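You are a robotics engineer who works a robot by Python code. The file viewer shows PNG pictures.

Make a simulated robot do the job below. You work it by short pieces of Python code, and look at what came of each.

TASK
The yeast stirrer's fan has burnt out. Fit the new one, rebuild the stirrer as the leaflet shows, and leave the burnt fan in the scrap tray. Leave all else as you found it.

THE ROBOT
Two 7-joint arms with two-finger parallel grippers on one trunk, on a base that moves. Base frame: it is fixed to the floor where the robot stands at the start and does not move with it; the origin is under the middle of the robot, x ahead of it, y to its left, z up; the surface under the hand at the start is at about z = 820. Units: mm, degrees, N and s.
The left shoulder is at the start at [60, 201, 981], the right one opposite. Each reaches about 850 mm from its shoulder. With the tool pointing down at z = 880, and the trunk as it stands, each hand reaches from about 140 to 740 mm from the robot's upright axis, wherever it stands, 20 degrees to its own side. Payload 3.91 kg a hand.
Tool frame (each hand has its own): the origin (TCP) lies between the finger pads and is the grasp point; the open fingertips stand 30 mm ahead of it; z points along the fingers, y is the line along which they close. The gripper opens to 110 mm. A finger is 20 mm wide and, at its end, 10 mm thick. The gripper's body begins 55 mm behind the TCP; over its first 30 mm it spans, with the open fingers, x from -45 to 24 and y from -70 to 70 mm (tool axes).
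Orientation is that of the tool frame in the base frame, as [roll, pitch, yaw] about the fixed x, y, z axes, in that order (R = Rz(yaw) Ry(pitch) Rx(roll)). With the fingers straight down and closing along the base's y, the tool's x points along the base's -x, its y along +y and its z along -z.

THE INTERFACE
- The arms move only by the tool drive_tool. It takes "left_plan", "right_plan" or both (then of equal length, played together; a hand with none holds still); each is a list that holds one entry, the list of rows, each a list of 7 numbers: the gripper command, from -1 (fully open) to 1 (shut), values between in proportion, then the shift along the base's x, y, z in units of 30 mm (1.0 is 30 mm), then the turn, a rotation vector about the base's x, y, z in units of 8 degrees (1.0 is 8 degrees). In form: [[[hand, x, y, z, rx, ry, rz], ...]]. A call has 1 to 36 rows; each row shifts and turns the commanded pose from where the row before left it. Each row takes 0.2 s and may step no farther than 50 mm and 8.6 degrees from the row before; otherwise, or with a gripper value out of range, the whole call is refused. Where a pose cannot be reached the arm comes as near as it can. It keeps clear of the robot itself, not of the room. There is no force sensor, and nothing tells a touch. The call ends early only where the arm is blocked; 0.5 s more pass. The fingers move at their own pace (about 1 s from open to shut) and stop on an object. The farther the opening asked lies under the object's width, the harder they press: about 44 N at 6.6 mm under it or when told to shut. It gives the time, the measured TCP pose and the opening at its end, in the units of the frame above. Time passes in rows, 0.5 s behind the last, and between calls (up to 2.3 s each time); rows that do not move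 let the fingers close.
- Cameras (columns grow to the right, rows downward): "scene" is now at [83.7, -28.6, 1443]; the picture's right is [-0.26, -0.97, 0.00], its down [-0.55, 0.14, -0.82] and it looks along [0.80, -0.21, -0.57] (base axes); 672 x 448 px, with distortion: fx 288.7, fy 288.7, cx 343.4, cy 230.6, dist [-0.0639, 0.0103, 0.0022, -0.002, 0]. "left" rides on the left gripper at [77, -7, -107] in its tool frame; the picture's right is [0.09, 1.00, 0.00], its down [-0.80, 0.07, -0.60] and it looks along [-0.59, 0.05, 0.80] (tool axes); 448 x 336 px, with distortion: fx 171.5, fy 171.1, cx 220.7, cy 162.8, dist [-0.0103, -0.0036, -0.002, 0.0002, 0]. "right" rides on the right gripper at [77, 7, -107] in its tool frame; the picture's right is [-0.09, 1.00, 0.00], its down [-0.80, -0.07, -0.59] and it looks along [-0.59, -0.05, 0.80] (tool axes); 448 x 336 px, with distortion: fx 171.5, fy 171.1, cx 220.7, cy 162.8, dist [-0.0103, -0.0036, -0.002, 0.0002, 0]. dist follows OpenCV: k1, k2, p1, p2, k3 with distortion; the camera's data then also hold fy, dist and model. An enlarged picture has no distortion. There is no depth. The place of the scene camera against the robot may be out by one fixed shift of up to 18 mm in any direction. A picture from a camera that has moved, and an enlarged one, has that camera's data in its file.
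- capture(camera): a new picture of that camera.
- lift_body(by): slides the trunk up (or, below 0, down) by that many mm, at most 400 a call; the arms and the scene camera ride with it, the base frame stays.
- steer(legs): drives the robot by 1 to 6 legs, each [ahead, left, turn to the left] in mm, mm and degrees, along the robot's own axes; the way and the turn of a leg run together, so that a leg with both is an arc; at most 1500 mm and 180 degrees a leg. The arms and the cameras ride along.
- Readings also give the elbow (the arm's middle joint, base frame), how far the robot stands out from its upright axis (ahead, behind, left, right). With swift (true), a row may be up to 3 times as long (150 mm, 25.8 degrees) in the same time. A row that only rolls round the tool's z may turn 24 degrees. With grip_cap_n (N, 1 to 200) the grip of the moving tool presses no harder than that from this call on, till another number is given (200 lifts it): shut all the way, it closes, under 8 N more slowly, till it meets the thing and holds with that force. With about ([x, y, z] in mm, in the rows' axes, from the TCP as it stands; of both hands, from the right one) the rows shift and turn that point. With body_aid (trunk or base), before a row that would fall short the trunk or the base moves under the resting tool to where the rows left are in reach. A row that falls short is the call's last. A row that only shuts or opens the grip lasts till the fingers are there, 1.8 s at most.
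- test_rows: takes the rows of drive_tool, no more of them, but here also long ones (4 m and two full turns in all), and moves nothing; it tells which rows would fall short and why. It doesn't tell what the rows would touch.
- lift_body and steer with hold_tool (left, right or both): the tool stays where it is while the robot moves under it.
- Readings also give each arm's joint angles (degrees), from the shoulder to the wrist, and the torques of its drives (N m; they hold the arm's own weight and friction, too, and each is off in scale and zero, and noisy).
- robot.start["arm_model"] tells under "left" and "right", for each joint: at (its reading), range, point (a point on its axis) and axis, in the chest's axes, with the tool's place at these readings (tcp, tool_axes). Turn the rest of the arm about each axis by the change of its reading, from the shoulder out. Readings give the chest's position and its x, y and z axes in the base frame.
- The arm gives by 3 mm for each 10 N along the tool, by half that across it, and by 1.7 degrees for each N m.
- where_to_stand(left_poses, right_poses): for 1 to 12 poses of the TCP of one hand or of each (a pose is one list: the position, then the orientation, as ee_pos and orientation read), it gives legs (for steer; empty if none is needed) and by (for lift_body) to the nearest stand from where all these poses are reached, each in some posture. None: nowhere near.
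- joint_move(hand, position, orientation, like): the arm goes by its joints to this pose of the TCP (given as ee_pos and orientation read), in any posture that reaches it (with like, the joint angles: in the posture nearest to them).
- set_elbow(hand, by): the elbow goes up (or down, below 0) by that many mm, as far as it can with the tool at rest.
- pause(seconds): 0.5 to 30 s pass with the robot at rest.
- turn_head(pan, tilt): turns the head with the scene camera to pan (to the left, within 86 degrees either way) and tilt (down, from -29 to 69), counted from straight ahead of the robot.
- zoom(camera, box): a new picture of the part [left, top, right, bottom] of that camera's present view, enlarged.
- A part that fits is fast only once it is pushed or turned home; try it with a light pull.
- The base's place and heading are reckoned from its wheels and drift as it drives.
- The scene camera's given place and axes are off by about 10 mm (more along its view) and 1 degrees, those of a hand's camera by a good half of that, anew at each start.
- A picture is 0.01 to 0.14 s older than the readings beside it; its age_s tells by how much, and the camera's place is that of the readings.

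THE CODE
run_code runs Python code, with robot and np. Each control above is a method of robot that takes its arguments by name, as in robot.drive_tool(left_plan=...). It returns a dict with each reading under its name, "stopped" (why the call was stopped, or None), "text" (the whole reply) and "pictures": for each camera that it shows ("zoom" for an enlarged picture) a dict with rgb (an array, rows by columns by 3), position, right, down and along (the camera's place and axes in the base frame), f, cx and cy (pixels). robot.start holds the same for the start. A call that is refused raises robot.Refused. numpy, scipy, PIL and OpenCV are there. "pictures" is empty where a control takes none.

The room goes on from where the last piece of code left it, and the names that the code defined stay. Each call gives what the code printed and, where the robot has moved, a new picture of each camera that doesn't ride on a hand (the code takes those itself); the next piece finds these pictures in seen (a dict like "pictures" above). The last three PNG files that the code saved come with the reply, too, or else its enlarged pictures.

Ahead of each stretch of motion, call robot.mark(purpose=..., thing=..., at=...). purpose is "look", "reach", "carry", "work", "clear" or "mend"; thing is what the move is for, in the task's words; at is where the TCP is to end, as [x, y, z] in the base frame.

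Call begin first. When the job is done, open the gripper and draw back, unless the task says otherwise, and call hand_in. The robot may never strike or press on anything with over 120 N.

Request:
begin()

```text
The code runs in /workdir/runs/start0.
time_s: 0.0
left_ee_pos: [341.9, 286.2, 1040.9]
left_orientation: [180.0, -0.1, 180.0]
left_grip_width: 109.9
left_joint angles: [0.0, -4.4, 2.4, 105.1, -20.1, 80.7, 5.9]
left_joint torques: [-1.48, -4.7, 2.0, -5.89, 0.07, 0.0, -0.02]
left_elbow: [34.6, 317.0, 1298.0]
right_ee_pos: [445.0, -18.4, 1027.4]
right_orientation: [179.9, 0.0, -180.0]
right_grip_width: 109.8
right_joint angles: [-29.7, 30.9, 6.3, 81.1, -19.7, 80.7, 40.8]
right_joint torques: [-4.22, -11.54, 2.58, -6.55, 0.05, -0.14, 0.05]
right_elbow: [210.8, -220.2, 1283.0]
trunk travel left (down, up): [-425.0, 165.0]
robot x, y, heading: [-1.1, -1.2, 0.0]
stands out: [498.0, 287.0, 381.0, 296.0]
chest position: [2.0, 1.5, 981.0]
chest axes: [[1.0, 0.0, -0.0014], [0.0, 1.0, -0.0006], [0.0014, 0.0006, 1.0]]
head pan, tilt: [-14.8, 34.6]
at 0 s; pictures: scene
```

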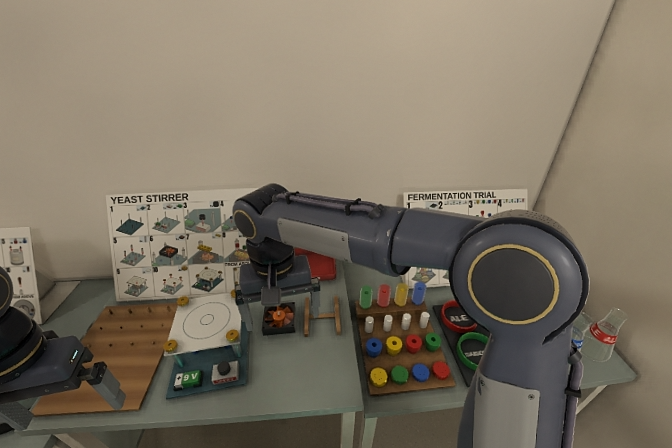

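```python
from PIL import Image
import json
def save(p,name):
    Image.fromarray(p['rgb']).save(name)
r=robot.zoom(camera='scene',box=[100,180,280,305])
save(r['pictures']['zoom'],'z1.png')
print(r['text'])
r=robot.capture(camera='left');save(r['pictures']['left'],'l.png')
print({k:v for k,v in r['pictures']['left'].items() if k!='rgb'})
r=robot.capture(camera='right');save(r['pictures']['right'],'r.png')
print({k:v for k,v in r['pictures']['right'].items() if k!='rgb'})
print(robot.start.keys())
print(robot.start['arm_model'])
```

```text
3.43 times; it has an f, cx and cy of its own
{'position': array([ 262.7,  279.3, 1148.1]), 'right': array([-8.88e-02,  9.96e-01,  1.00e-04]), 'down': array([0.8013, 0.0714, 0.594 ]), 'along': array([ 0.5917,  0.0528, -0.8045]), 'f': 171.5, 'cx': 220.7, 'cy': 162.8, 'fy': 171.1, 'dist': array([-0.0103, -0.0036, -0.002 ,  0.0002,  0.    ]), 'model': 'radial', 'age_s': 0.11}
{'position': array([ 367.1,  -11.8, 1135.2]), 'right': array([0.0887, 0.9961, 0.0012]), 'down': array([ 0.8012, -0.072 ,  0.5941]), 'along': array([ 0.5918, -0.0517, -0.8044]), 'f': 171.5, 'cx': 220.7, 'cy': 162.8, 'fy': 171.1, 'dist': array([-0.0103, -0.0036, -0.002 ,  0.0002,  0.    ]), 'model': 'radial', 'age_s': 0.124}
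dict_keys(['stopped', 'text', 'time_s', 'left_ee_pos', 'left_orientation', 'left_grip_width', 'left_joint angles', 'left_joint torques', 'left_elbow', 'right_ee_pos', 'right_orientation', 'right_grip_width', 'right_joint angles', 'right_joint torques', 'right_elbow', 'trunk travel left (down, up)', 'robot x, y, heading', 'stands out', 'chest position', 'chest axes', 'head pan, tilt', 'pictures', 'arm_model'])
{'left': {'at': [0.03, -4.36, 2.41, 105.11, -20.12, 80.68, 5.92], 'range': [[-129.0, 129.0], [-84.0, 118.0], [-147.0, 147.0], [2.0, 152.0], [-164.0, 164.0], [-115.0, 115.0], [-172.0, 172.0]], 'point': [[58.8, 145.7, -150.8], [58.6, 200.8, 0.4], [50.8, 235.4, 95.4], [32.5, 316.2, 317.1], [130.5, 306.0, 301.1], [338.8, 284.5, 267.1], [339.0, 284.5, 197.1]], 'axis': [[-0.0013, 0.3423, 0.9396], [-0.0001, 0.9396, -0.3423], [0.0773, -0.3413, -0.9368], [0.0419, 0.9399, -0.339], [-0.9819, 0.1015, 0.1602], [0.103, 0.9947, 0.0007], [-0.0019, -0.0005, 1.0]], 'slides': [False, False, False, False, False, False, False], 'tcp': [339.2, 284.6, 62.1], 'tool_axes': [[-1.0, -0.0001, -0.0019], [-0.0001, 1.0, 0.0005], [0.0019, 0.0005, -1.0]]}, 'right': {'at': [-29.75, 30.88, 6.26, 81.15, -19.72, 80.74, 40.83], 'range': [[-129.0, 129.0], [-84.0, 118.0], [-147.0, 147.0], [2.0, 152.0], [-164.0, 164.0], [-115.0, 115.0], [-172.0, 172.0]], 'point': [[58.8, -146.7, -151.0], [58.6, -202.0, 0.2], [103.7, -207.6, 90.9], [208.8, -220.8, 302.4], [283.4, -156.4, 286.5], [441.9, -19.5, 252.8], [442.1, -19.4, 182.8]], 'axis': [[0.0013, 0.3435, -0.9392], [-0.4966, 0.8154, 0.2975], [0.4443, -0.0556, 0.8941], [-0.575, 0.7477, 0.3322], [0.7472, 0.6453, -0.1591], [-0.6537, 0.7567, -0.001], [0.0021, 0.0005, -1.0]], 'slides': [False, False, False, False, False, False, False], 'tcp': [442.4, -19.4, 47.8], 'tool_axes':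 [[-1.0, 0.0002, -0.0021], [0.0002, 1.0, 0.0005], [0.0021, 0.0005, -1.0]]}}
at 0 s; pictures: z1.png, l.png, r.png
```

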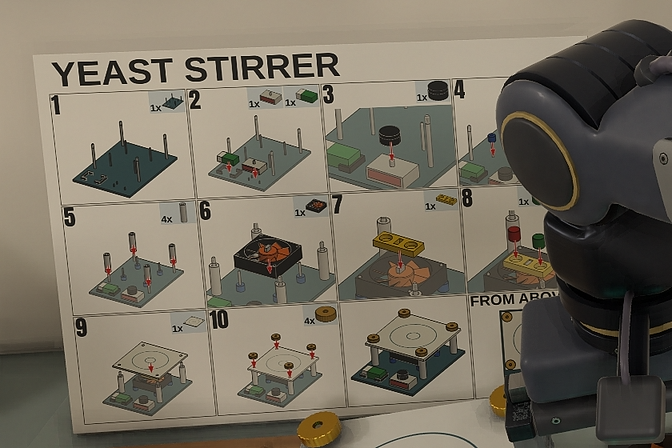

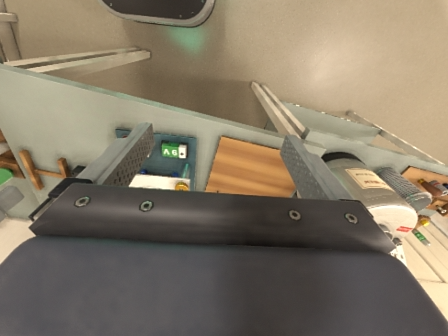

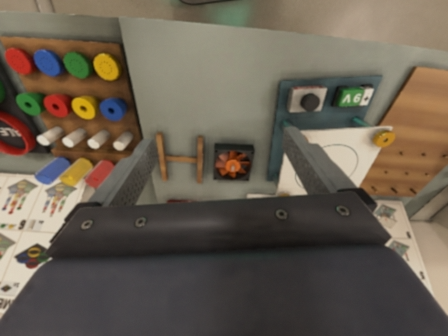

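```python
def Z(cam,box,name):
    r=robot.zoom(camera=cam,box=box)
    p=r['pictures']['zoom']; save(p,name); return p
p=Z('scene',[105,195,185,255],'z1.png')
p=Z('scene',[170,195,260,255],'z2.png')
p=Z('scene',[170,245,260,305],'z3.png')
print({k:v for k,v in p.items() if k!='rgb'})
```

```text
{'position': array([  83.7,  -28.6, 1443. ]), 'right': array([-2.553e-01, -9.669e-01,  9.000e-04]), 'down': array([-0.5498,  0.1443, -0.8228]), 'along': array([ 0.7954, -0.2105, -0.5684]), 'f': 2075.6, 'cx': 1273.7, 'cy': -100.4, 'age_s': 0.105}
at 0 s; pictures: z1.png, z2.png, z3.png
```

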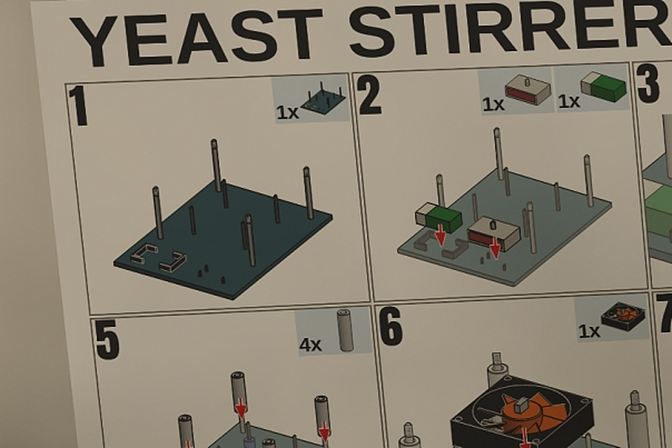

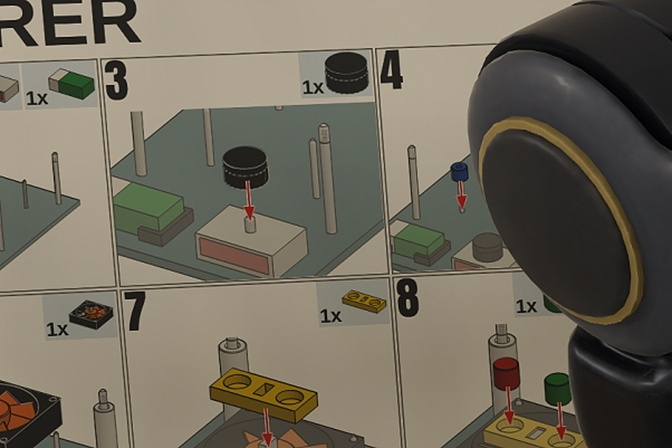

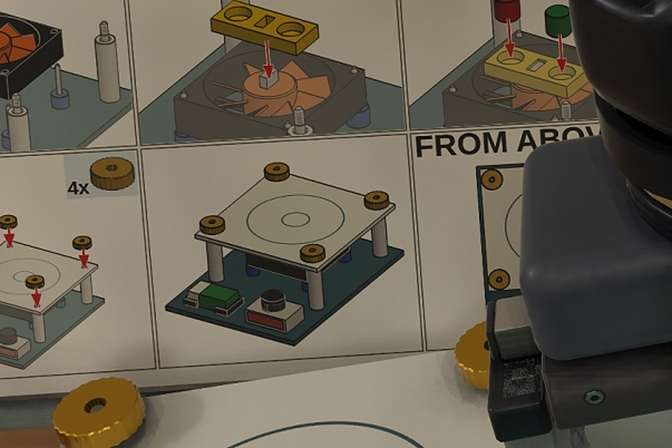

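```python
pA=Z('scene',[130,285,295,405],'z1.png')
pB=Z('scene',[245,245,365,345],'z2.png')
pC=Z('scene',[20,290,200,420],'z3.png')
```

```text
at 0 s; pictures: z1.png, z2.png, z3.png
```

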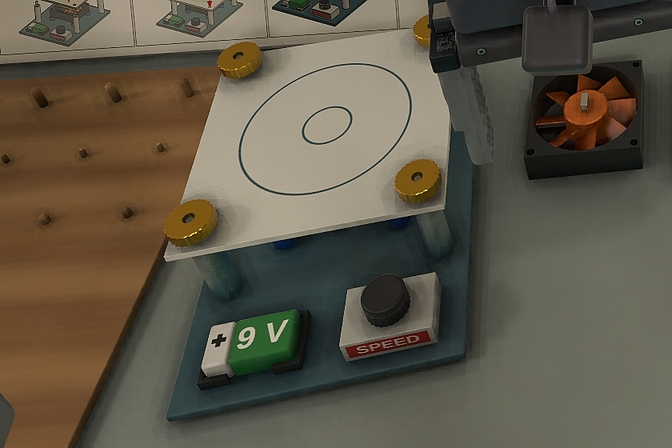

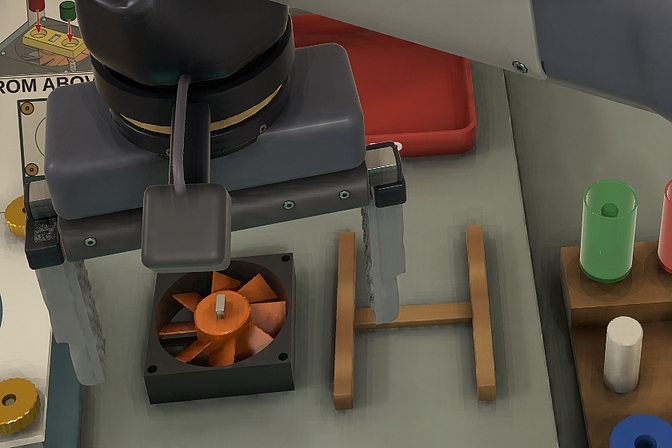

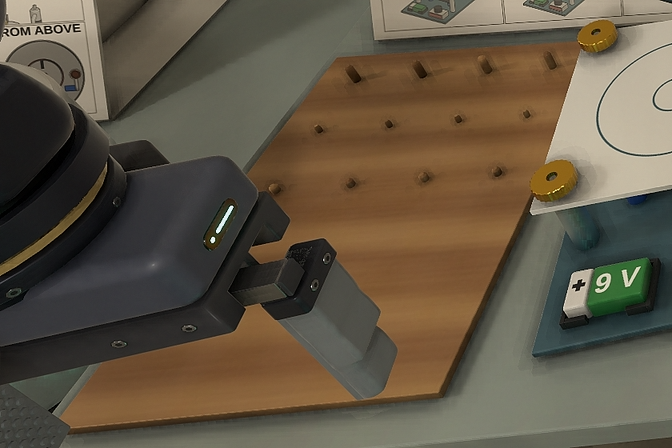

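```python
p=Z('scene',[112,228,187,278],'z1.png')
p=Z('scene',[115,258,190,308],'z2.png')
p=Z('scene',[180,222,255,272],'z3.png')
```

```text
at 0 s; pictures: z1.png, z2.png, z3.png
```

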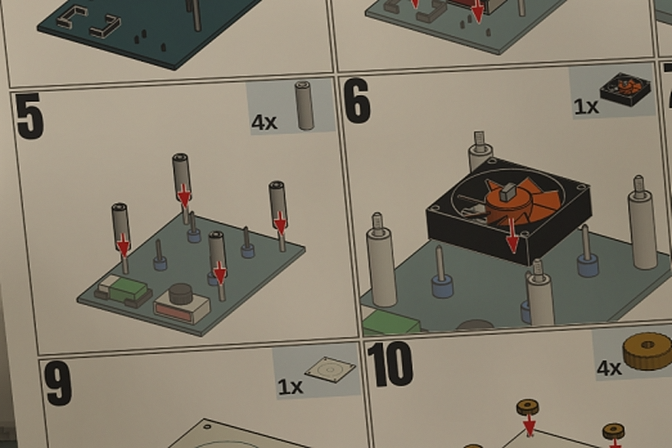

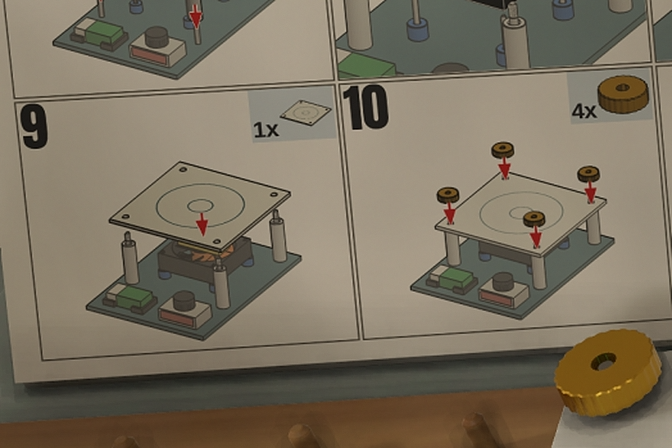

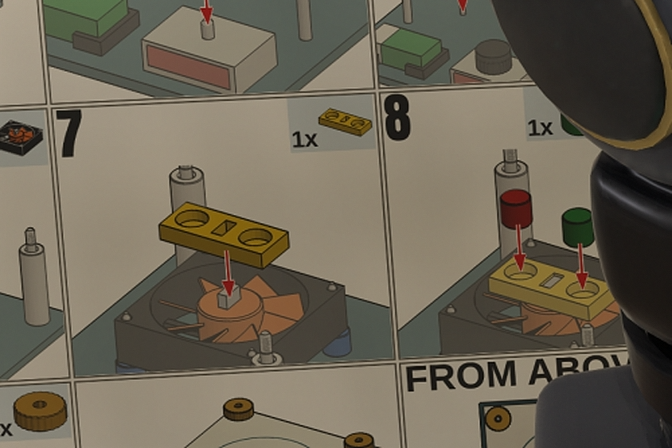

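```python
p=Z('right',[260,60,448,210],'z1.png')
p=Z('right',[140,110,280,210],'z2.png')
p=Z('left',[100,110,300,210],'z3.png')
```

```text
at 0 s; pictures: z1.png, z2.png, z3.png
```

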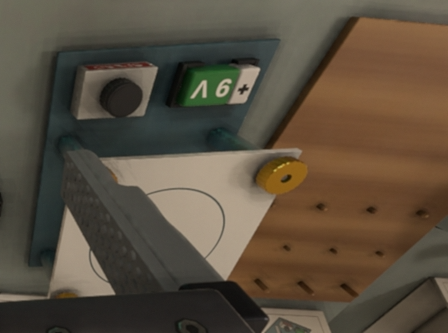

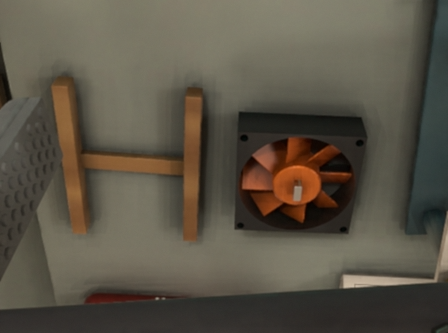

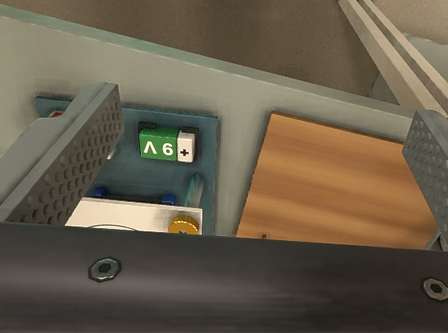

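```python
import cv2
from scipy.spatial.transform import Rotation as Rot
from scipy.optimize import least_squares
np.set_printoptions(precision=1,suppress=True,linewidth=160)
def ray(p,u,v):
    f=p['f'];fy=p.get('fy',f)
    if 'dist' in p and p['dist'] is not None:
        K=np.array([[f,0,p['cx']],[0,fy,p['cy']],[0,0,1.]])
        x,y=cv2.undistortPointsIter(np.array([[[u,v]]],float),K,np.array(p['dist'],float),None,None,(3,50,1e-9))[0,0]
    else:
        x,y=(u-p['cx'])/f,(v-p['cy'])/fy
    d=x*np.array(p['right'])+y*np.array(p['down'])+np.array(p['along'])
    return np.array(p['position'],float),d/np.linalg.norm(d)
def onz(p,u,v,z):
    o,d=ray(p,u,v); return o+d*(z-o[2])/d[2]
def tri(obs):
    A=np.zeros((3,3));b=np.zeros(3)
    R=[ray(*o) for o in obs]
    for o,d in R:
        M=np.eye(3)-np.outer(d,d);A+=M;b+=M@o
    X=np.linalg.solve(A,b)
    return X,[round(float(np.linalg.norm(np.cross(X-o,d))),1) for o,d in R]
def proj(p,X):
    X=np.atleast_2d(np.array(X,float))-np.array(p['position'])
    c=np.stack([X@np.array(p['right']),X@np.array(p['down']),X@np.array(p['along'])],1)
    x,y=c[:,0]/c[:,2],c[:,1]/c[:,2]
    if 'dist' in p and p['dist'] is not None:
        k1,k2,p1,p2,k3=p['dist'];r2=x*x+y*y;g=1+k1*r2+k2*r2**2+k3*r2**3
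        x,y=x*g+2*p1*x*y+p2*(r2+2*x*x),y*g+p1*(r2+2*y*y)+2*p2*x*y
    return np.stack([x*p['f']+p['cx'],y*p.get('fy',p['f'])+p['cy']],1)
pR1=Z('right',[260,60,448,210],'a.png'); pR2=Z('right',[140,110,280,210],'b.png'); pL1=Z('left',[100,110,300,210],'c.png')
print('nut FL',tri([(pA,189,218),(pR1,287,178),(pL1,183,235)]))
print('nut FL',tri([(pA,189,218),(pR1,287,178)]))
print('plate corner FL',tri([(pA,164,256),(pR1,301,150),(pL1,202,208)]))
print('base corner FL',tri([(pA,166,415),(pR1,280,41),(pL1,219,118)]))
print('base corner FR',tri([(pA,464,353),(pR1,57,53),(pL1,36,98)]))
print('fan FL hole',tri([(pB,152,369),(pR2,359,143)]))
print('fan FR hole',tri([(pB,284,356),(pR2,244,137)]))
print('fan BR hole',tri([(pB,285,258),(pR2,240,225)]))
print('fan key',tri([(pB,220,299),(pR2,298,193)]))
print('board corner',tri([(pC,441,393),(pR1,357,18),(pL1,272,114)]))
for n,(u,v) in dict(FL=(189,218),FR=(417,177),BL=(238,57),BR=(428,27)).items(): print(n,onz(pA,u,v,905))
print('rest',[onz(pB,u,v,840) for u,v in [(346,233),(343,396),(475,226),(486,387)]])
print('pegs',[onz(pC,u,v,826) for u,v in [(354,79),(421,75),(487,70),(551,66),(320,131),(389,126),(459,121),(528,116),(276,191),(351,186),(424,180),(498,175)]])
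print('board',[onz(pC,u,v,826) for u,v in [(337,57),(441,393),(66,431)]])
print('tray',[onz(pB,u,v,835) for u,v in [(476,140),(471,58),(300,14)]])
```

```text
nut FL (array([511.3, 226.7, 913. ]), [4.9, 3.0, 2.3])
nut FL (array([521.3, 237.7, 900.1]), [1.6, 1.6])
plate corner FL (array([497.9, 241.5, 897. ]), [6.5, 2.8, 5.3])
base corner FL (array([440.2, 248.5, 833.6]), [6.2, 3.3, 4.1])
base corner FR (array([433. ,  84.6, 835.6]), [7.1, 5.7, 3.4])
fan FL hole (array([581.9,  45.4, 818.3]), [5.9, 5.9])
fan FR hole (array([508.4, -27.9, 906.6]), [4.3, 4.3])
fan BR hole (array([513.1, -31.9, 968.8]), [0.7, 0.7])
fan key (array([477.4,  -4.9, 993. ]), [4.3, 4.3])
board corner (array([430. , 297.4, 832.9]), [5.2, 2.9, 2.8])
FL [519.4 236.2 905. ]
FR [514.3 107.6 905. ]
BL [646.  232.4 905. ]
BR [641.7 106.9 905. ]
rest [array([639. , -71.8, 840. ]), array([523. , -52.1, 840. ]), array([ 624.2, -150.7,  840. ]), array([ 508.7, -129. ,  840. ])]
pegs [array([726. , 458.3, 826. ]), array([716.3, 405.1, 826. ]), array([707.9, 352.5, 826. ]), array([698.7, 300.7, 826. ]), array([674.6, 463.6, 826. ]), array([665.8, 412.1, 826. ]), array([656.8, 359.3, 826. ]), array([647.9, 306.8, 826. ]), array([622.7, 472.4, 826. ]), array([613.1, 419.7, 826. ]), array([604.8, 368.3, 826. ]), array([595.1, 315.2, 826. ])]
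board [array([756.6, 482.2, 826. ]), array([436.6, 306.9, 826. ]), array([470.9, 519.1, 826. ])]
tray [array([ 703.9, -170.6,  835. ]), array([ 788.8, -187.3,  835. ]), array([873.2, -72.1, 835. ])]
at 0 s; pictures: a.png, b.png, c.png
```

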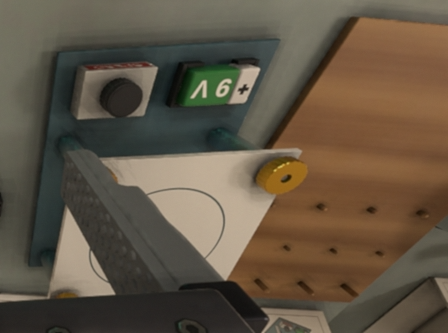

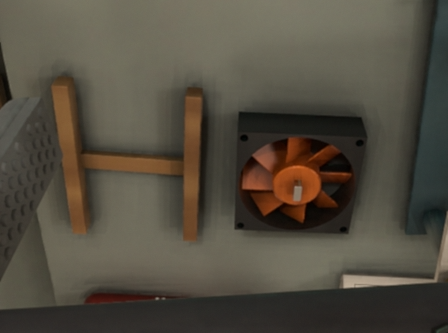

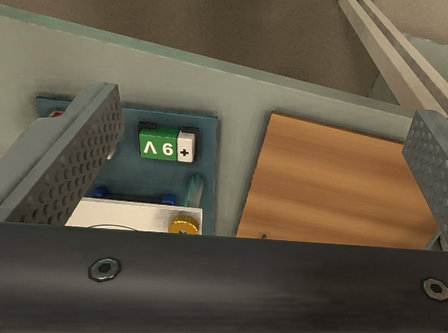

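```python
import time, pickle
def Rm(o): return Rot.from_euler('xyz',o,degrees=True).as_matrix()
state=dict(robot.start)
def hires(cam,box,s=5.0):
    """stitch zooms to an undistorted picture, s times the camera's scale; box in the camera's pixels"""
    W,H=(672,448) if cam=='scene' else (448,336)
    f0,cx0,cy0=(288.7,343.4,230.6) if cam=='scene' else (171.5,220.7,162.8)
    tw,th=W/s,H/s
    l,t,r,b=box
    ow,oh=int((r-l)*s),int((b-t)*s)
    F=f0*s;CX=(cx0-l)*s;CY=(cy0-t)*s
    acc=np.zeros((oh,ow,3),np.float32);wt=np.zeros((oh,ow),np.float32)
    nx=max(1,int(np.ceil((r-l-tw)/(tw*.85)))+1);ny=max(1,int(np.ceil((b-t-th)/(th*.85)))+1)
    for x in np.linspace(l,max(l,r-tw),nx):
        for y in np.linspace(t,max(t,b-th),ny):
            x=min(x,W-tw);y=min(y,H-th)
            p=robot.zoom(camera=cam,box=[float(x),float(y),float(x+tw),float(y+th)])['pictures']['zoom']
            k=F/p['f'];M=np.array([[k,0,CX-k*p['cx']],[0,k,CY-k*p['cy']]])
            h,w=p['rgb'].shape[:2]
            m=np.outer(np.minimum(np.arange(h)+1,h-np.arange(h)).clip(0,30),np.minimum(np.arange(w)+1,w-np.arange(w)).clip(0,30)).astype(np.float32)
            im=cv2.warpAffine(p['rgb'].astype(np.float32),M,(ow,oh),flags=cv2.INTER_CUBIC,borderMode=cv2.BORDER_REPLICATE)
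            mm=cv2.warpAffine(m,M,(ow,oh))
            acc+=im*mm[...,None];wt+=mm
    out=dict(p);out.update(rgb=(acc/np.maximum(wt,1e-6)[...,None]).clip(0,255).astype(np.uint8),f=F,cx=CX,cy=CY,cam=cam)
    if cam!='scene':
        out['tcp']=np.array(state[cam+'_ee_pos'],float);out['ori']=np.array(state[cam+'_orientation'],float);out['w']=state[cam+'_grip_width']
    return out
t0=time.time()
S0=hires('scene',[20,230,380,430],4)
print(time.time()-t0)
R0=hires('right',[120,30,448,230],4)
L0=hires('left',[20,60,340,230],4)
print(time.time()-t0)
save(S0,'S0.png');save(R0,'R0.png');save(L0,'L0.png')
print(robot.where_to_stand(left_poses=[[646,232,930,180,0,180],[642,107,930,180,0,180],[560,400,860,180,0,180]],right_poses=[[580,170,870,180,0,180],[750,-100,880,180,0,180]])['text'])
```

```text
7.811424493789673
23.083062887191772
legs: [[150.0, 150.0, 0.0], [0.0, 0.0, -15.0]]
by: 0.0
at 0 s; pictures: scene, S0.png, R0.png, L0.png
```

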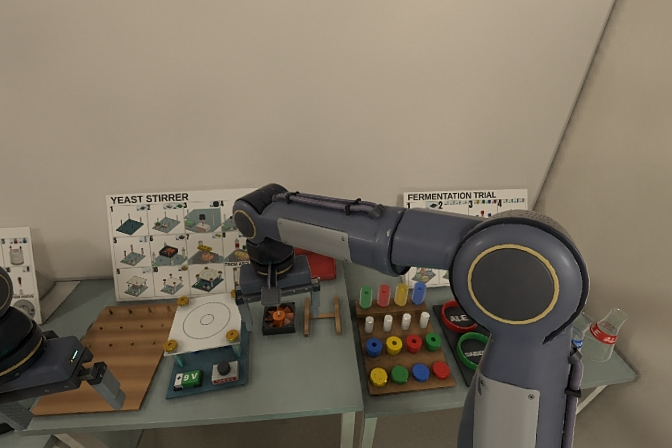

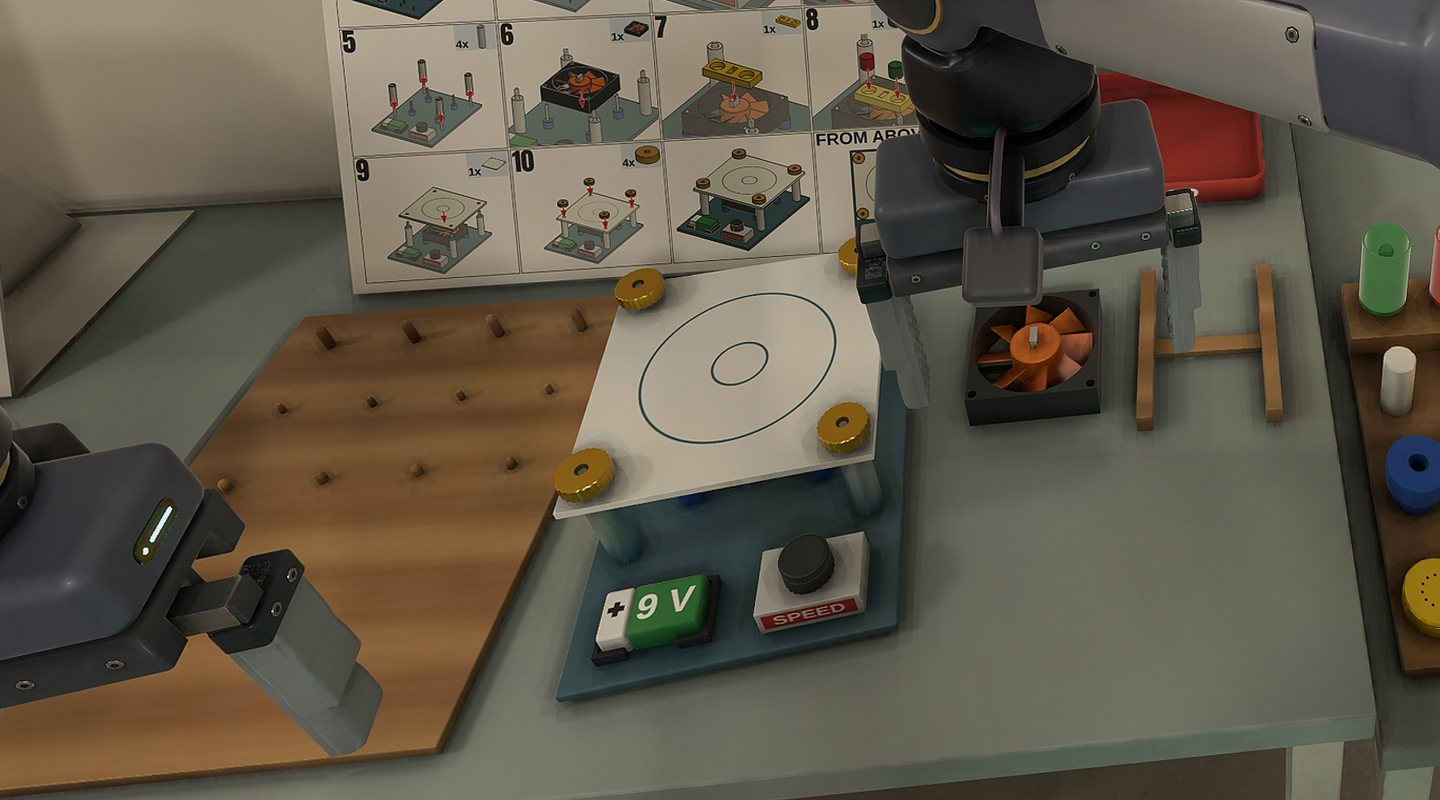

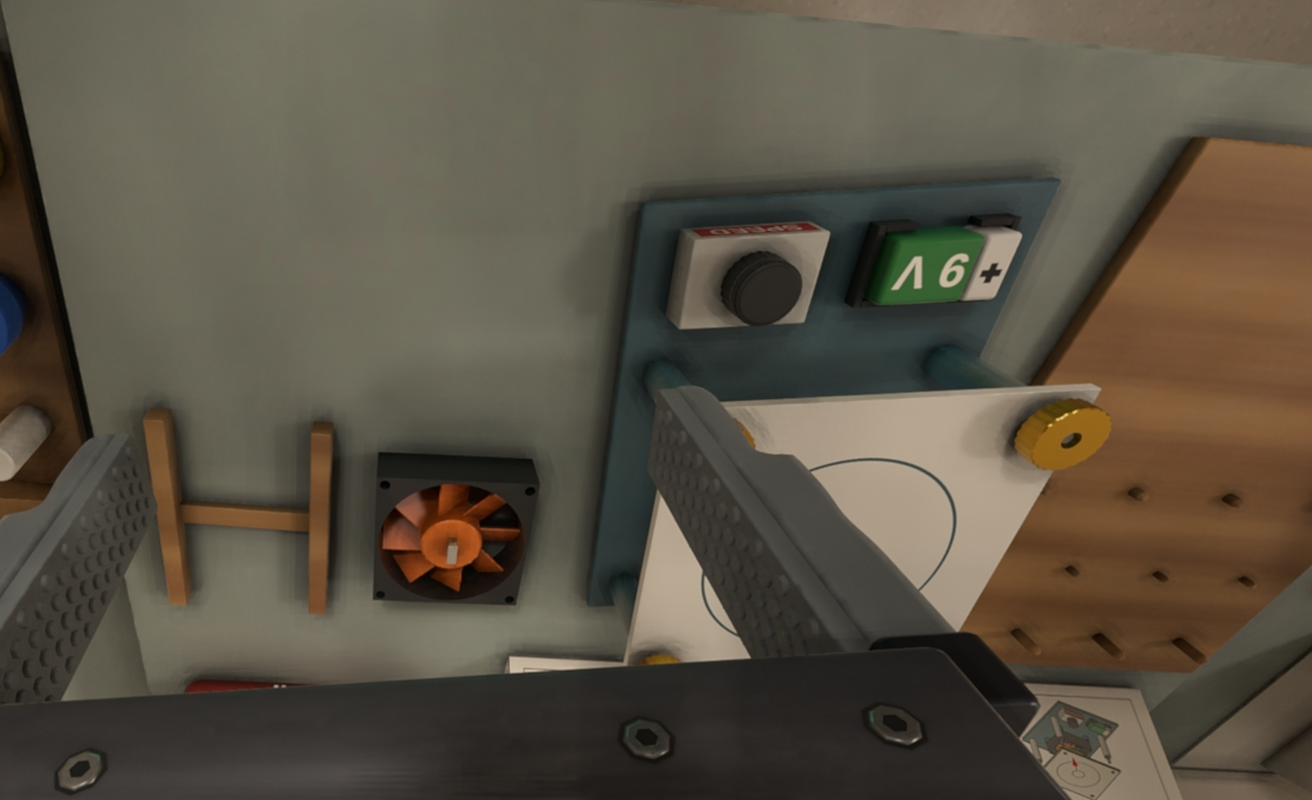

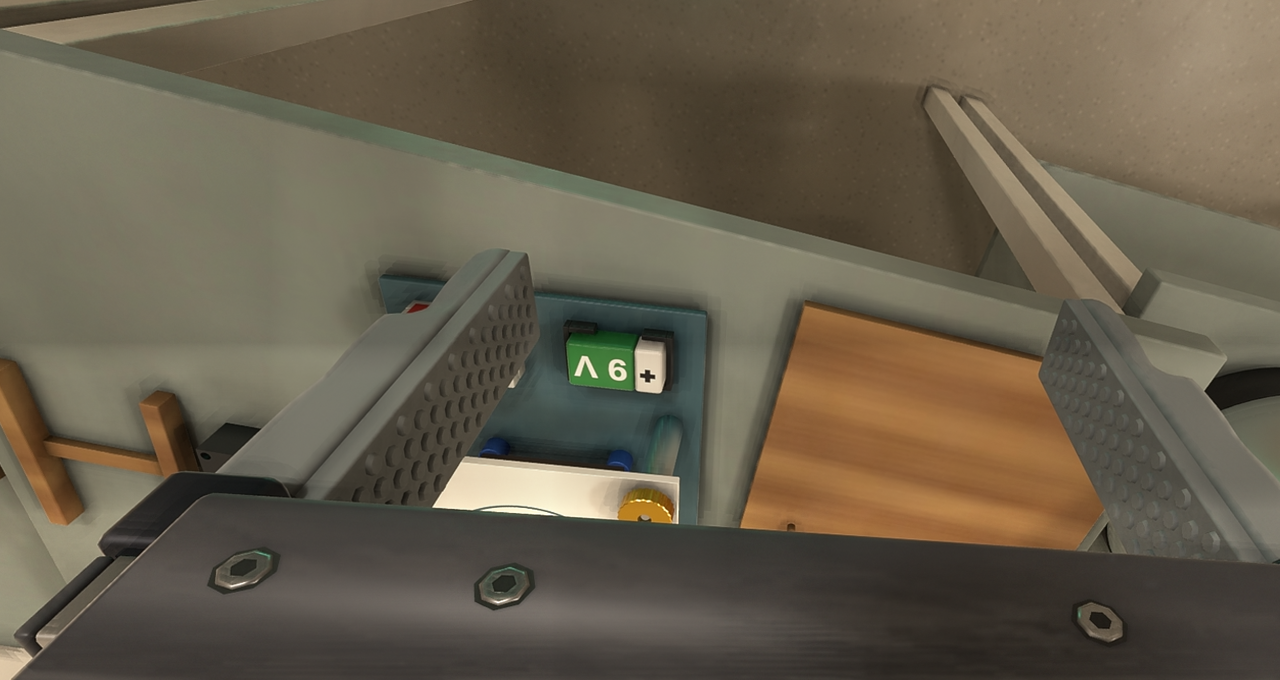

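```python
def Rdown(yaw=0): # fingers down, turned by yaw about z
    return Rot.from_euler('z',yaw,degrees=True).as_matrix()@np.diag([-1.,1,-1])
def eul(R): return Rot.from_matrix(R).as_euler('xyz',degrees=True)
def cur(h): return np.array(state[h+'_ee_pos'],float),Rm(state[h+'_orientation'])
def longrow(p0,R0,p1,R1,g=-1):
    return [g]+list((np.array(p1)-p0)/30)+list(Rot.from_matrix(R1@R0.T).as_rotvec(degrees=True)/8)
def test(h,poses):
    p,R=cur(h);rows=[]
    for q,Q in poses:
        rows.append([float(x) for x in longrow(p,R,q,Q)]);p,R=np.array(q,float),Q
    return robot.test_rows(**{h+'_plan':[rows]})
print(test('left',[([519,236,980],Rdown()),([519,236,925],Rdown()),([646,232,980],Rdown()),([646,232,925],Rdown()),([642,107,980],Rdown()),([642,107,925],Rdown()),([520,380,980],Rdown()),([520,380,855],Rdown()),([595,315,855],Rdown()),([605,368,855],Rdown()),([613,420,855],Rdown())])['text'])
print(test('right',[([580,170,980],Rdown()),([580,170,870],Rdown()),([580,170,980],Rdown()),([700,-100,950],Rdown()),([730,-100,900],Rdown()),([750,-100,860],Rdown()),([770,-100,860],Rdown())])['text'])
for sgn in (1,-1):
    Rh=np.array([[0,0,1],[sgn,0,0],[0,sgn,0]],float)
    print(np.linalg.det(Rh),eul(Rh))
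    print(test('left',[([450,250,960],Rh),([440,170,897],Rh),([495,170,897],Rh),([495,170,950],Rh),([450,400,960],Rh)])['text'])
```

```text
every row is in reach
right hand would fall short: row 1, 2, 3, 4, 5, 6, 7 (row 1: joint 4 at its end (1 is at the shoulder); short by 22.0 mm and 0.0 degrees; no clear posture reaches the last pose from here; it does with the base 200.0 mm ahead and 0.0 to the left; with body_aid the robot looks for a place from which the rows are in reach)
1.0 [90.  0. 90.]
left hand would fall short: row 5 (row 5: joint 1, 2 at its end (1 is at the shoulder); short by 158.0 mm and 0.0 degrees; another posture of the arm reaches the last pose; with body_aid the robot looks for a place from which the rows are in reach)
1.0 [-90.   0. -90.]
every row is in reach
at 0 s; pictures: scene
```

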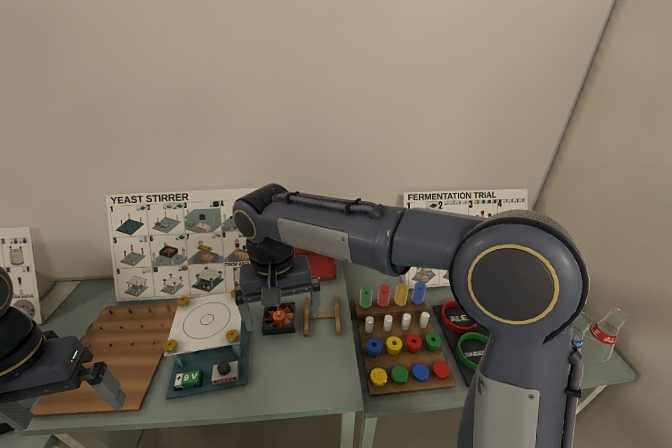

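```python
def Rz(a): return Rot.from_euler('z',a,degrees=True).as_matrix()
def tostand(poses,dx,dy,th,dz=0):
    Q=Rz(-th)
    return [(Q@(np.array(p,float)-[dx,dy,dz]),Q@R) for p,R in poses]
RhA=np.array([[0,0,1],[-1,0,0],[0,-1,0]],float)
RhB=np.array([[0,0,1],[1,0,0],[0,1,0]],float)
Ln=[([519,236,980],Rdown()),([519,236,925],Rdown()),([646,232,980],Rdown()),([646,232,925],Rdown()),([642,107,980],Rdown()),([642,107,925],Rdown()),([520,380,980],Rdown()),([520,380,855],Rdown()),([595,315,855],Rdown()),([623,472,855],Rdown()),([623,472,950],Rdown())]
def Lp(Rh): return [([450,250,980],Rh),([450,170,897],Rh),([495,170,897],Rh),([495,170,950],Rh),([470,420,960],Rh)]
Rf=[([580,170,980],Rdown()),([580,170,870],Rdown()),([580,170,980],Rdown()),([700,-100,950],Rdown()),([775,-100,900],Rdown()),([775,-100,860],Rdown())]
for st in [(100,60,0),(120,80,0),(70,40,10),(80,60,10),(50,40,20)]:
    print(st)
    print('  nuts',test('left',tostand(Ln,*st))['text'])
    print('  plateA',test('left',tostand(Lp(RhA),*st))['text'])
    print('  plateB',test('left',tostand(Lp(RhB),*st))['text'])
    print('  fan',test('right',tostand(Rf,*st))['text'])
```

```text
(100, 60, 0)
  nuts every row is in reach
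  plateA left hand would fall short: row 1, 2, 3, 4, 5 (row 1: joint 4 at its end (1 is at the shoulder); short by 33.0 mm and 34.0 degrees; another posture of the arm reaches the last pose; with body_aid the robot looks for a place from which the rows are in reach)
  plateB left hand would fall short: row 1, 2, 3, 4, 5 (row 1: joint 4 at its end (1 is at the shoulder); short by 35.0 mm and 37.0 degrees; another posture of the arm reaches the last pose; with body_aid the robot looks for a place from which the rows are in reach)
  fan every row is in reach
(120, 80, 0)
  nuts left hand would fall short: row 6 (row 6: the arm would meet the other arm; short by 18.0 mm and 0.0 degrees; another posture of the arm reaches the last pose; with body_aid the robot looks for a place from which the rows are in reach)
  plateA left hand would fall short: row 1, 2, 3, 4, 5 (row 1: joint 4 at its end (1 is at the shoulder); short by 42.0 mm and 37.0 degrees; another posture of the arm reaches the last pose; with body_aid the robot looks for a place from which the rows are in reach)
  plateB left hand would fall short: row 1, 2, 3, 4, 5 (row 1: joint 4 at its end (1 is at the shoulder); short by 43.0 mm and 38.0 degrees; another posture of the arm reaches the last pose; with body_aid the robot looks for a place from which the rows are in reach)
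  fan every row is in reach
(70, 40, 10)
  nuts left hand would fall short: row 6 (row 6: the arm would meet the other arm; short by 36.0 mm and 0.0 degrees; another posture of the arm reaches the last pose; with body_aid the robot looks for a place from which the rows are in reach)
  plateA left hand would fall short: row 1, 2, 3, 4, 5 (row 1: joint 4 at its end (1 is at the shoulder); short by 22.0 mm and 15.0 degrees; another posture of the arm reaches the last pose; with body_aid the robot looks for a place from which the rows are in reach)
  plateB left hand would fall short: row 1, 2, 5 (row 1: joint 4 at its end (1 is at the shoulder); short by 30.0 mm and 23.0 degrees; another posture of the arm reaches the last pose; with body_aid the robot looks for a place from which the rows are in reach)
  fan every row is in reach
(80, 60, 10)
  nuts left hand would fall short: row 5, 6, 7 (row 5: the arm would meet the other arm; short by 22.0 mm and 0.0 degrees; another posture of the arm reaches the last pose; with body_aid the robot looks for a place from which the rows are in reach)
  plateA left hand would fall short: row 1, 2, 3, 4, 5 (row 1: joint 4 at its end (1 is at the shoulder); short by 34.0 mm and 21.0 degrees; another posture of the arm reaches the last pose; with body_aid the robot looks for a place from which the rows are in reach)
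  plateB left hand would fall short: row 1, 2, 5 (row 1: joint 4 at its end (1 is at the shoulder); short by 36.0 mm and 26.0 degrees; another posture of the arm reaches the last pose; with body_aid the robot looks for a place from which the rows are in reach)
  fan every row is in reach
(50, 40, 20)
  nuts left hand would fall short: row 1, 2, 3, 4, 5, 6, 7 (row 1: the arm would meet the other arm; short by 62.0 mm and 4.0 degrees; another posture of the arm reaches the last pose; with body_aid the robot looks for a place from which the rows are in reach)
  plateA every row is in reach
  plateB left hand would fall short: row 5 (row 5: joint 1, 2 at its end (1 is at the shoulder); short by 39.0 mm and 0.0 degrees; another posture of the arm reaches the last pose; with body_aid the robot looks for a place from which the rows are in reach)
  fan every row is in reach
at 0 s; pictures: scene
```

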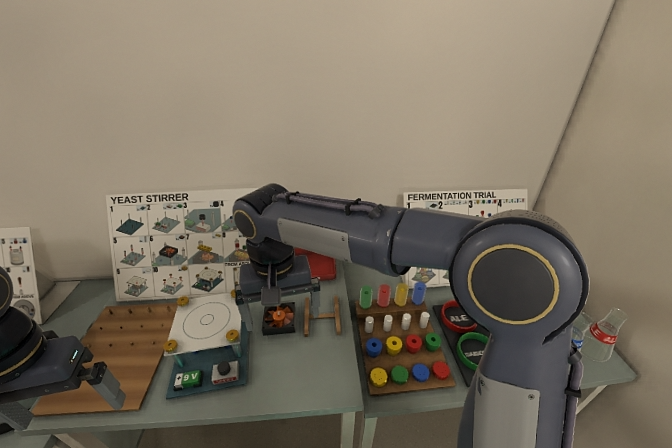

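```python
print('table corner',onz(S0,1375,715,820),onz(S0,640,790,820),onz(S0,1290,120,820))
print('leg top',onz(S0,1315,745,790))
l=robot.capture(camera='left')['pictures']['left']
print('leg feet',onz(l,147,54,0),onz(l,254,86,0))
for z in (100,200,300): print('base front',z,onz(l,195,26,z),onz(l,120,12,z),onz(l,213,8,z))
r=robot.capture(camera='right')['pictures']['right']
for z in (100,200,300): print('base front',z,onz(r,200,5,z))
Rn=[([519,236,980],Rdown()),([519,236,925],Rdown()),([646,232,975],Rdown()),([646,232,925],Rdown()),([642,107,980],Rdown()),([642,107,925],Rdown()),([440,0,980],Rdown()),([440,0,850],Rdown()),([400,-100,850],Rdown()),([400,-100,980],Rdown())]
for st in [(45,55,22),(40,60,25)]:
    print(st)
    print('  nuts',test('right',tostand(Rn+Rf,*st))['text'])
    print('  plateA',test('left',tostand([([420,300,980],RhA),([440,170,897],RhA),([495,170,897],RhA),([495,170,950],RhA),([470,420,960],RhA)],*st))['text'])
p=Z('left',[0,0,300,120],'a.png')
```

```text
table corner [ 337.4 -138.4  820. ] [395.1 211.3 820. ] [ 790.8 -212.8  820. ]
leg top [ 343.8 -109.3  790. ]
leg feet [ 378.1 -131.1    0. ] [493. 509.   0.]
base front 100 [231.7 152.8 100. ] [ 208.3 -195.1  100. ] [158.8 234.6 100. ]
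base front 200 [234.6 164.8 200. ] [ 213.4 -149.9  200. ] [168.7 238.9 200. ]
base front 300 [237.6 176.9 300. ] [ 218.6 -104.6  300. ] [178.6 243.1 300. ]
base front 100 [243.  -92.9 100. ]
base front 200 [255.  -85.1 200. ]
base front 300 [267.  -77.3 300. ]
(45, 55, 22)
  nuts every row is in reach
  plateA every row is in reach
(40, 60, 25)
  nuts every row is in reach
  plateA every row is in reach
at 0 s; pictures: scene, a.png
```

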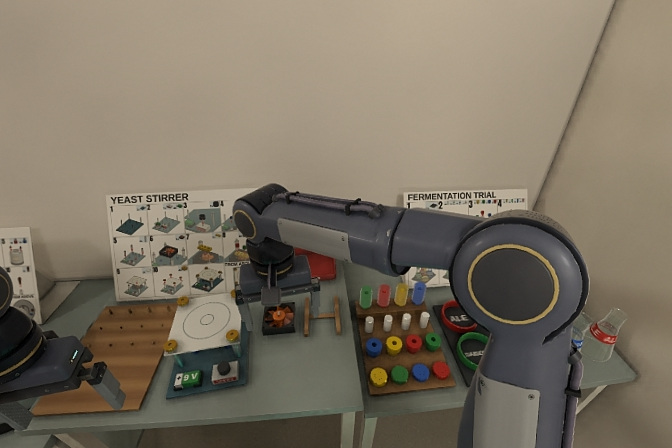

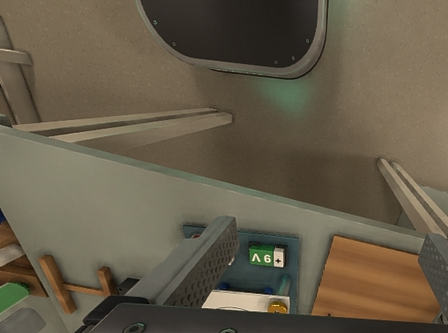

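```python
LB=hires('left',[0,0,260,110],4);save(LB,'a.png')
SB=Z('scene',[320,388,410,448],'b.png')
for st in [(35,75,22)]:
    print(st)
    print('  nuts',test('right',tostand(Rn+Rf,*st))['text'])
    print('  plateA',test('left',tostand([([420,300,980],RhA),([440,170,897],RhA),([495,170,897],RhA),([495,170,950],RhA),([470,420,960],RhA)],*st))['text'])
```

```text
(35, 75, 22)
  nuts every row is in reach
  plateA every row is in reach
at 0 s; pictures: scene, a.png, b.png
```

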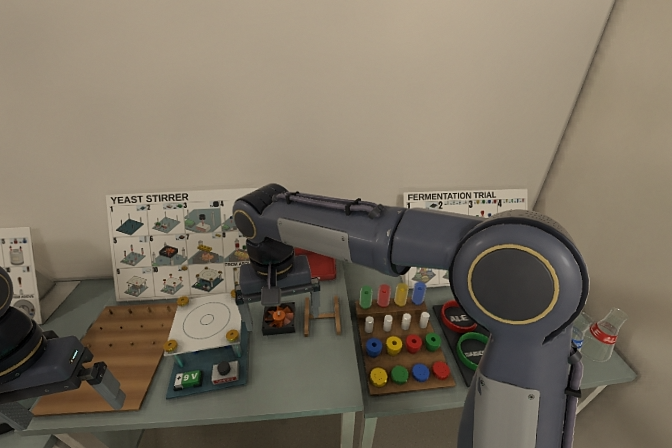

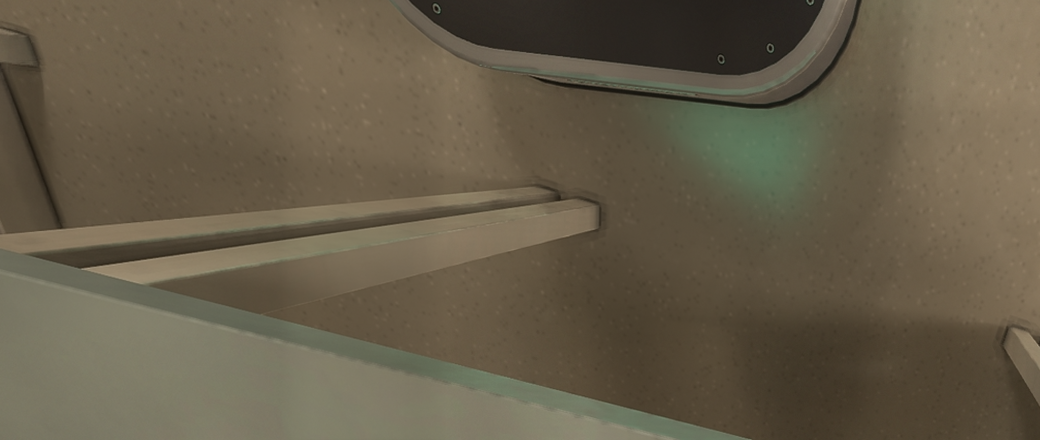

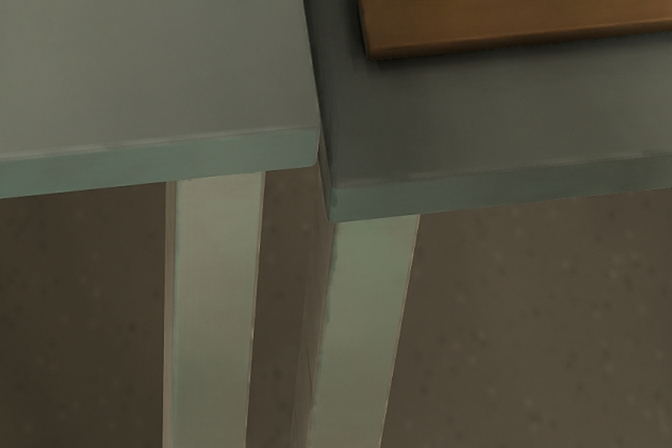

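```python
legs=[onz(LB,598,204,0),onz(LB,577,198,0),onz(LB,558,192,0),onz(LB,535,186,0)]
print(legs)
out=[onz(LB,u,v,50) for u,v in [(545,83),(650,96),(760,108),(800,97),(830,70),(852,35)]]
print(out)
top=[onz(LB,u,v,230) for u,v in [(393,3),(430,42),(490,69),(620,80),(750,95),(800,75),(840,25)]]
print(top)
o=np.array([[x,-y] for x,y,z in out]+[[x,y] for x,y,z in top])
for s in np.linspace(0,1,5):
    P=o@Rz(22*s)[:2,:2].T+np.array([35,75])*s
    print(s,min(np.linalg.norm(P-l_[:2],axis=1).min() for l_ in legs))
```

```text
[array([ 365., -113.,    0.]), array([ 360.5, -141.2,    0. ]), array([ 355.7, -166.3,    0. ]), array([ 351.5, -196.7,    0. ])]
[array([ 238.8, -141.5,   50. ]), array([239.9, -13.7,  50. ]), array([239.5, 122.5,  50. ]), array([224.3, 172.3,  50. ]), array([195.2, 208.5,  50. ]), array([160.9, 233.3,  50. ])]
[array([ 194.1, -208.6,  230. ]), array([ 220.5, -181.1,  230. ]), array([ 236.4, -126.3,  230. ]), array([233.4,   5. , 230. ]), array([233.6, 138. , 230. ]), array([213. , 189.6, 230. ]), array([171.2, 228.5, 230. ])]
0.0 122.35495709323085
0.25 111.04477773971749
0.5 97.49590118528984
0.75 95.64181446920622
1.0 98.1476909475838
at 0 s; pictures: none, as the robot has not moved
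```

```python
def upd(r):
    for k,v in r.items():
        if k not in('pictures','text'): state[k]=v
    return r
robot.mark(purpose='reach',thing='yeast stirrer',at=[454,225,1027])
r=upd(robot.steer(legs=[[49,67,22]]))
print(r['text'])
S1=hires('scene',[150,170,530,448],4);save(S1,'S1.png')
R1=hires('right',[40,20,448,230],4);save(R1,'R1.png')
```

```text
time_s: 1.6
left_ee_pos: [246.5, 465.0, 1041.4]
left_orientation: [-179.9, -0.1, -158.3]
left_grip_width: 109.9
left_joint angles: [0.0, -4.5, 2.5, 105.1, -20.0, 80.8, 5.9]
left_joint torques: [-0.93, -4.11, 1.61, -6.23, 0.0, -0.08, -0.06]
left_elbow: [-53.6, 380.3, 1300.0]
right_ee_pos: [456.0, 221.5, 1028.0]
right_orientation: [-179.9, -0.1, -158.3]
right_grip_width: 109.8
right_joint angles: [-29.8, 30.8, 6.3, 81.2, -19.7, 80.9, 40.8]
right_joint torques: [-4.57, -10.74, 2.41, -6.71, 0.1, -0.2, 0.1]
right_elbow: [310.6, -52.0, 1279.6]
trunk travel left (down, up): [-425.0, 165.0]
robot x, y, heading: [34.4, 72.2, 21.6]
stands out: [497.0, 287.0, 381.0, 296.0]
chest position: [35.1, 74.6, 980.5]
chest axes: [[0.9287, 0.3709, -0.0012], [-0.3709, 0.9287, -0.0004], [0.001, 0.0008, 1.0]]
head pan, tilt: [-14.8, 34.6]
at 2 s; pictures: scene, S1.png, R1.png
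```

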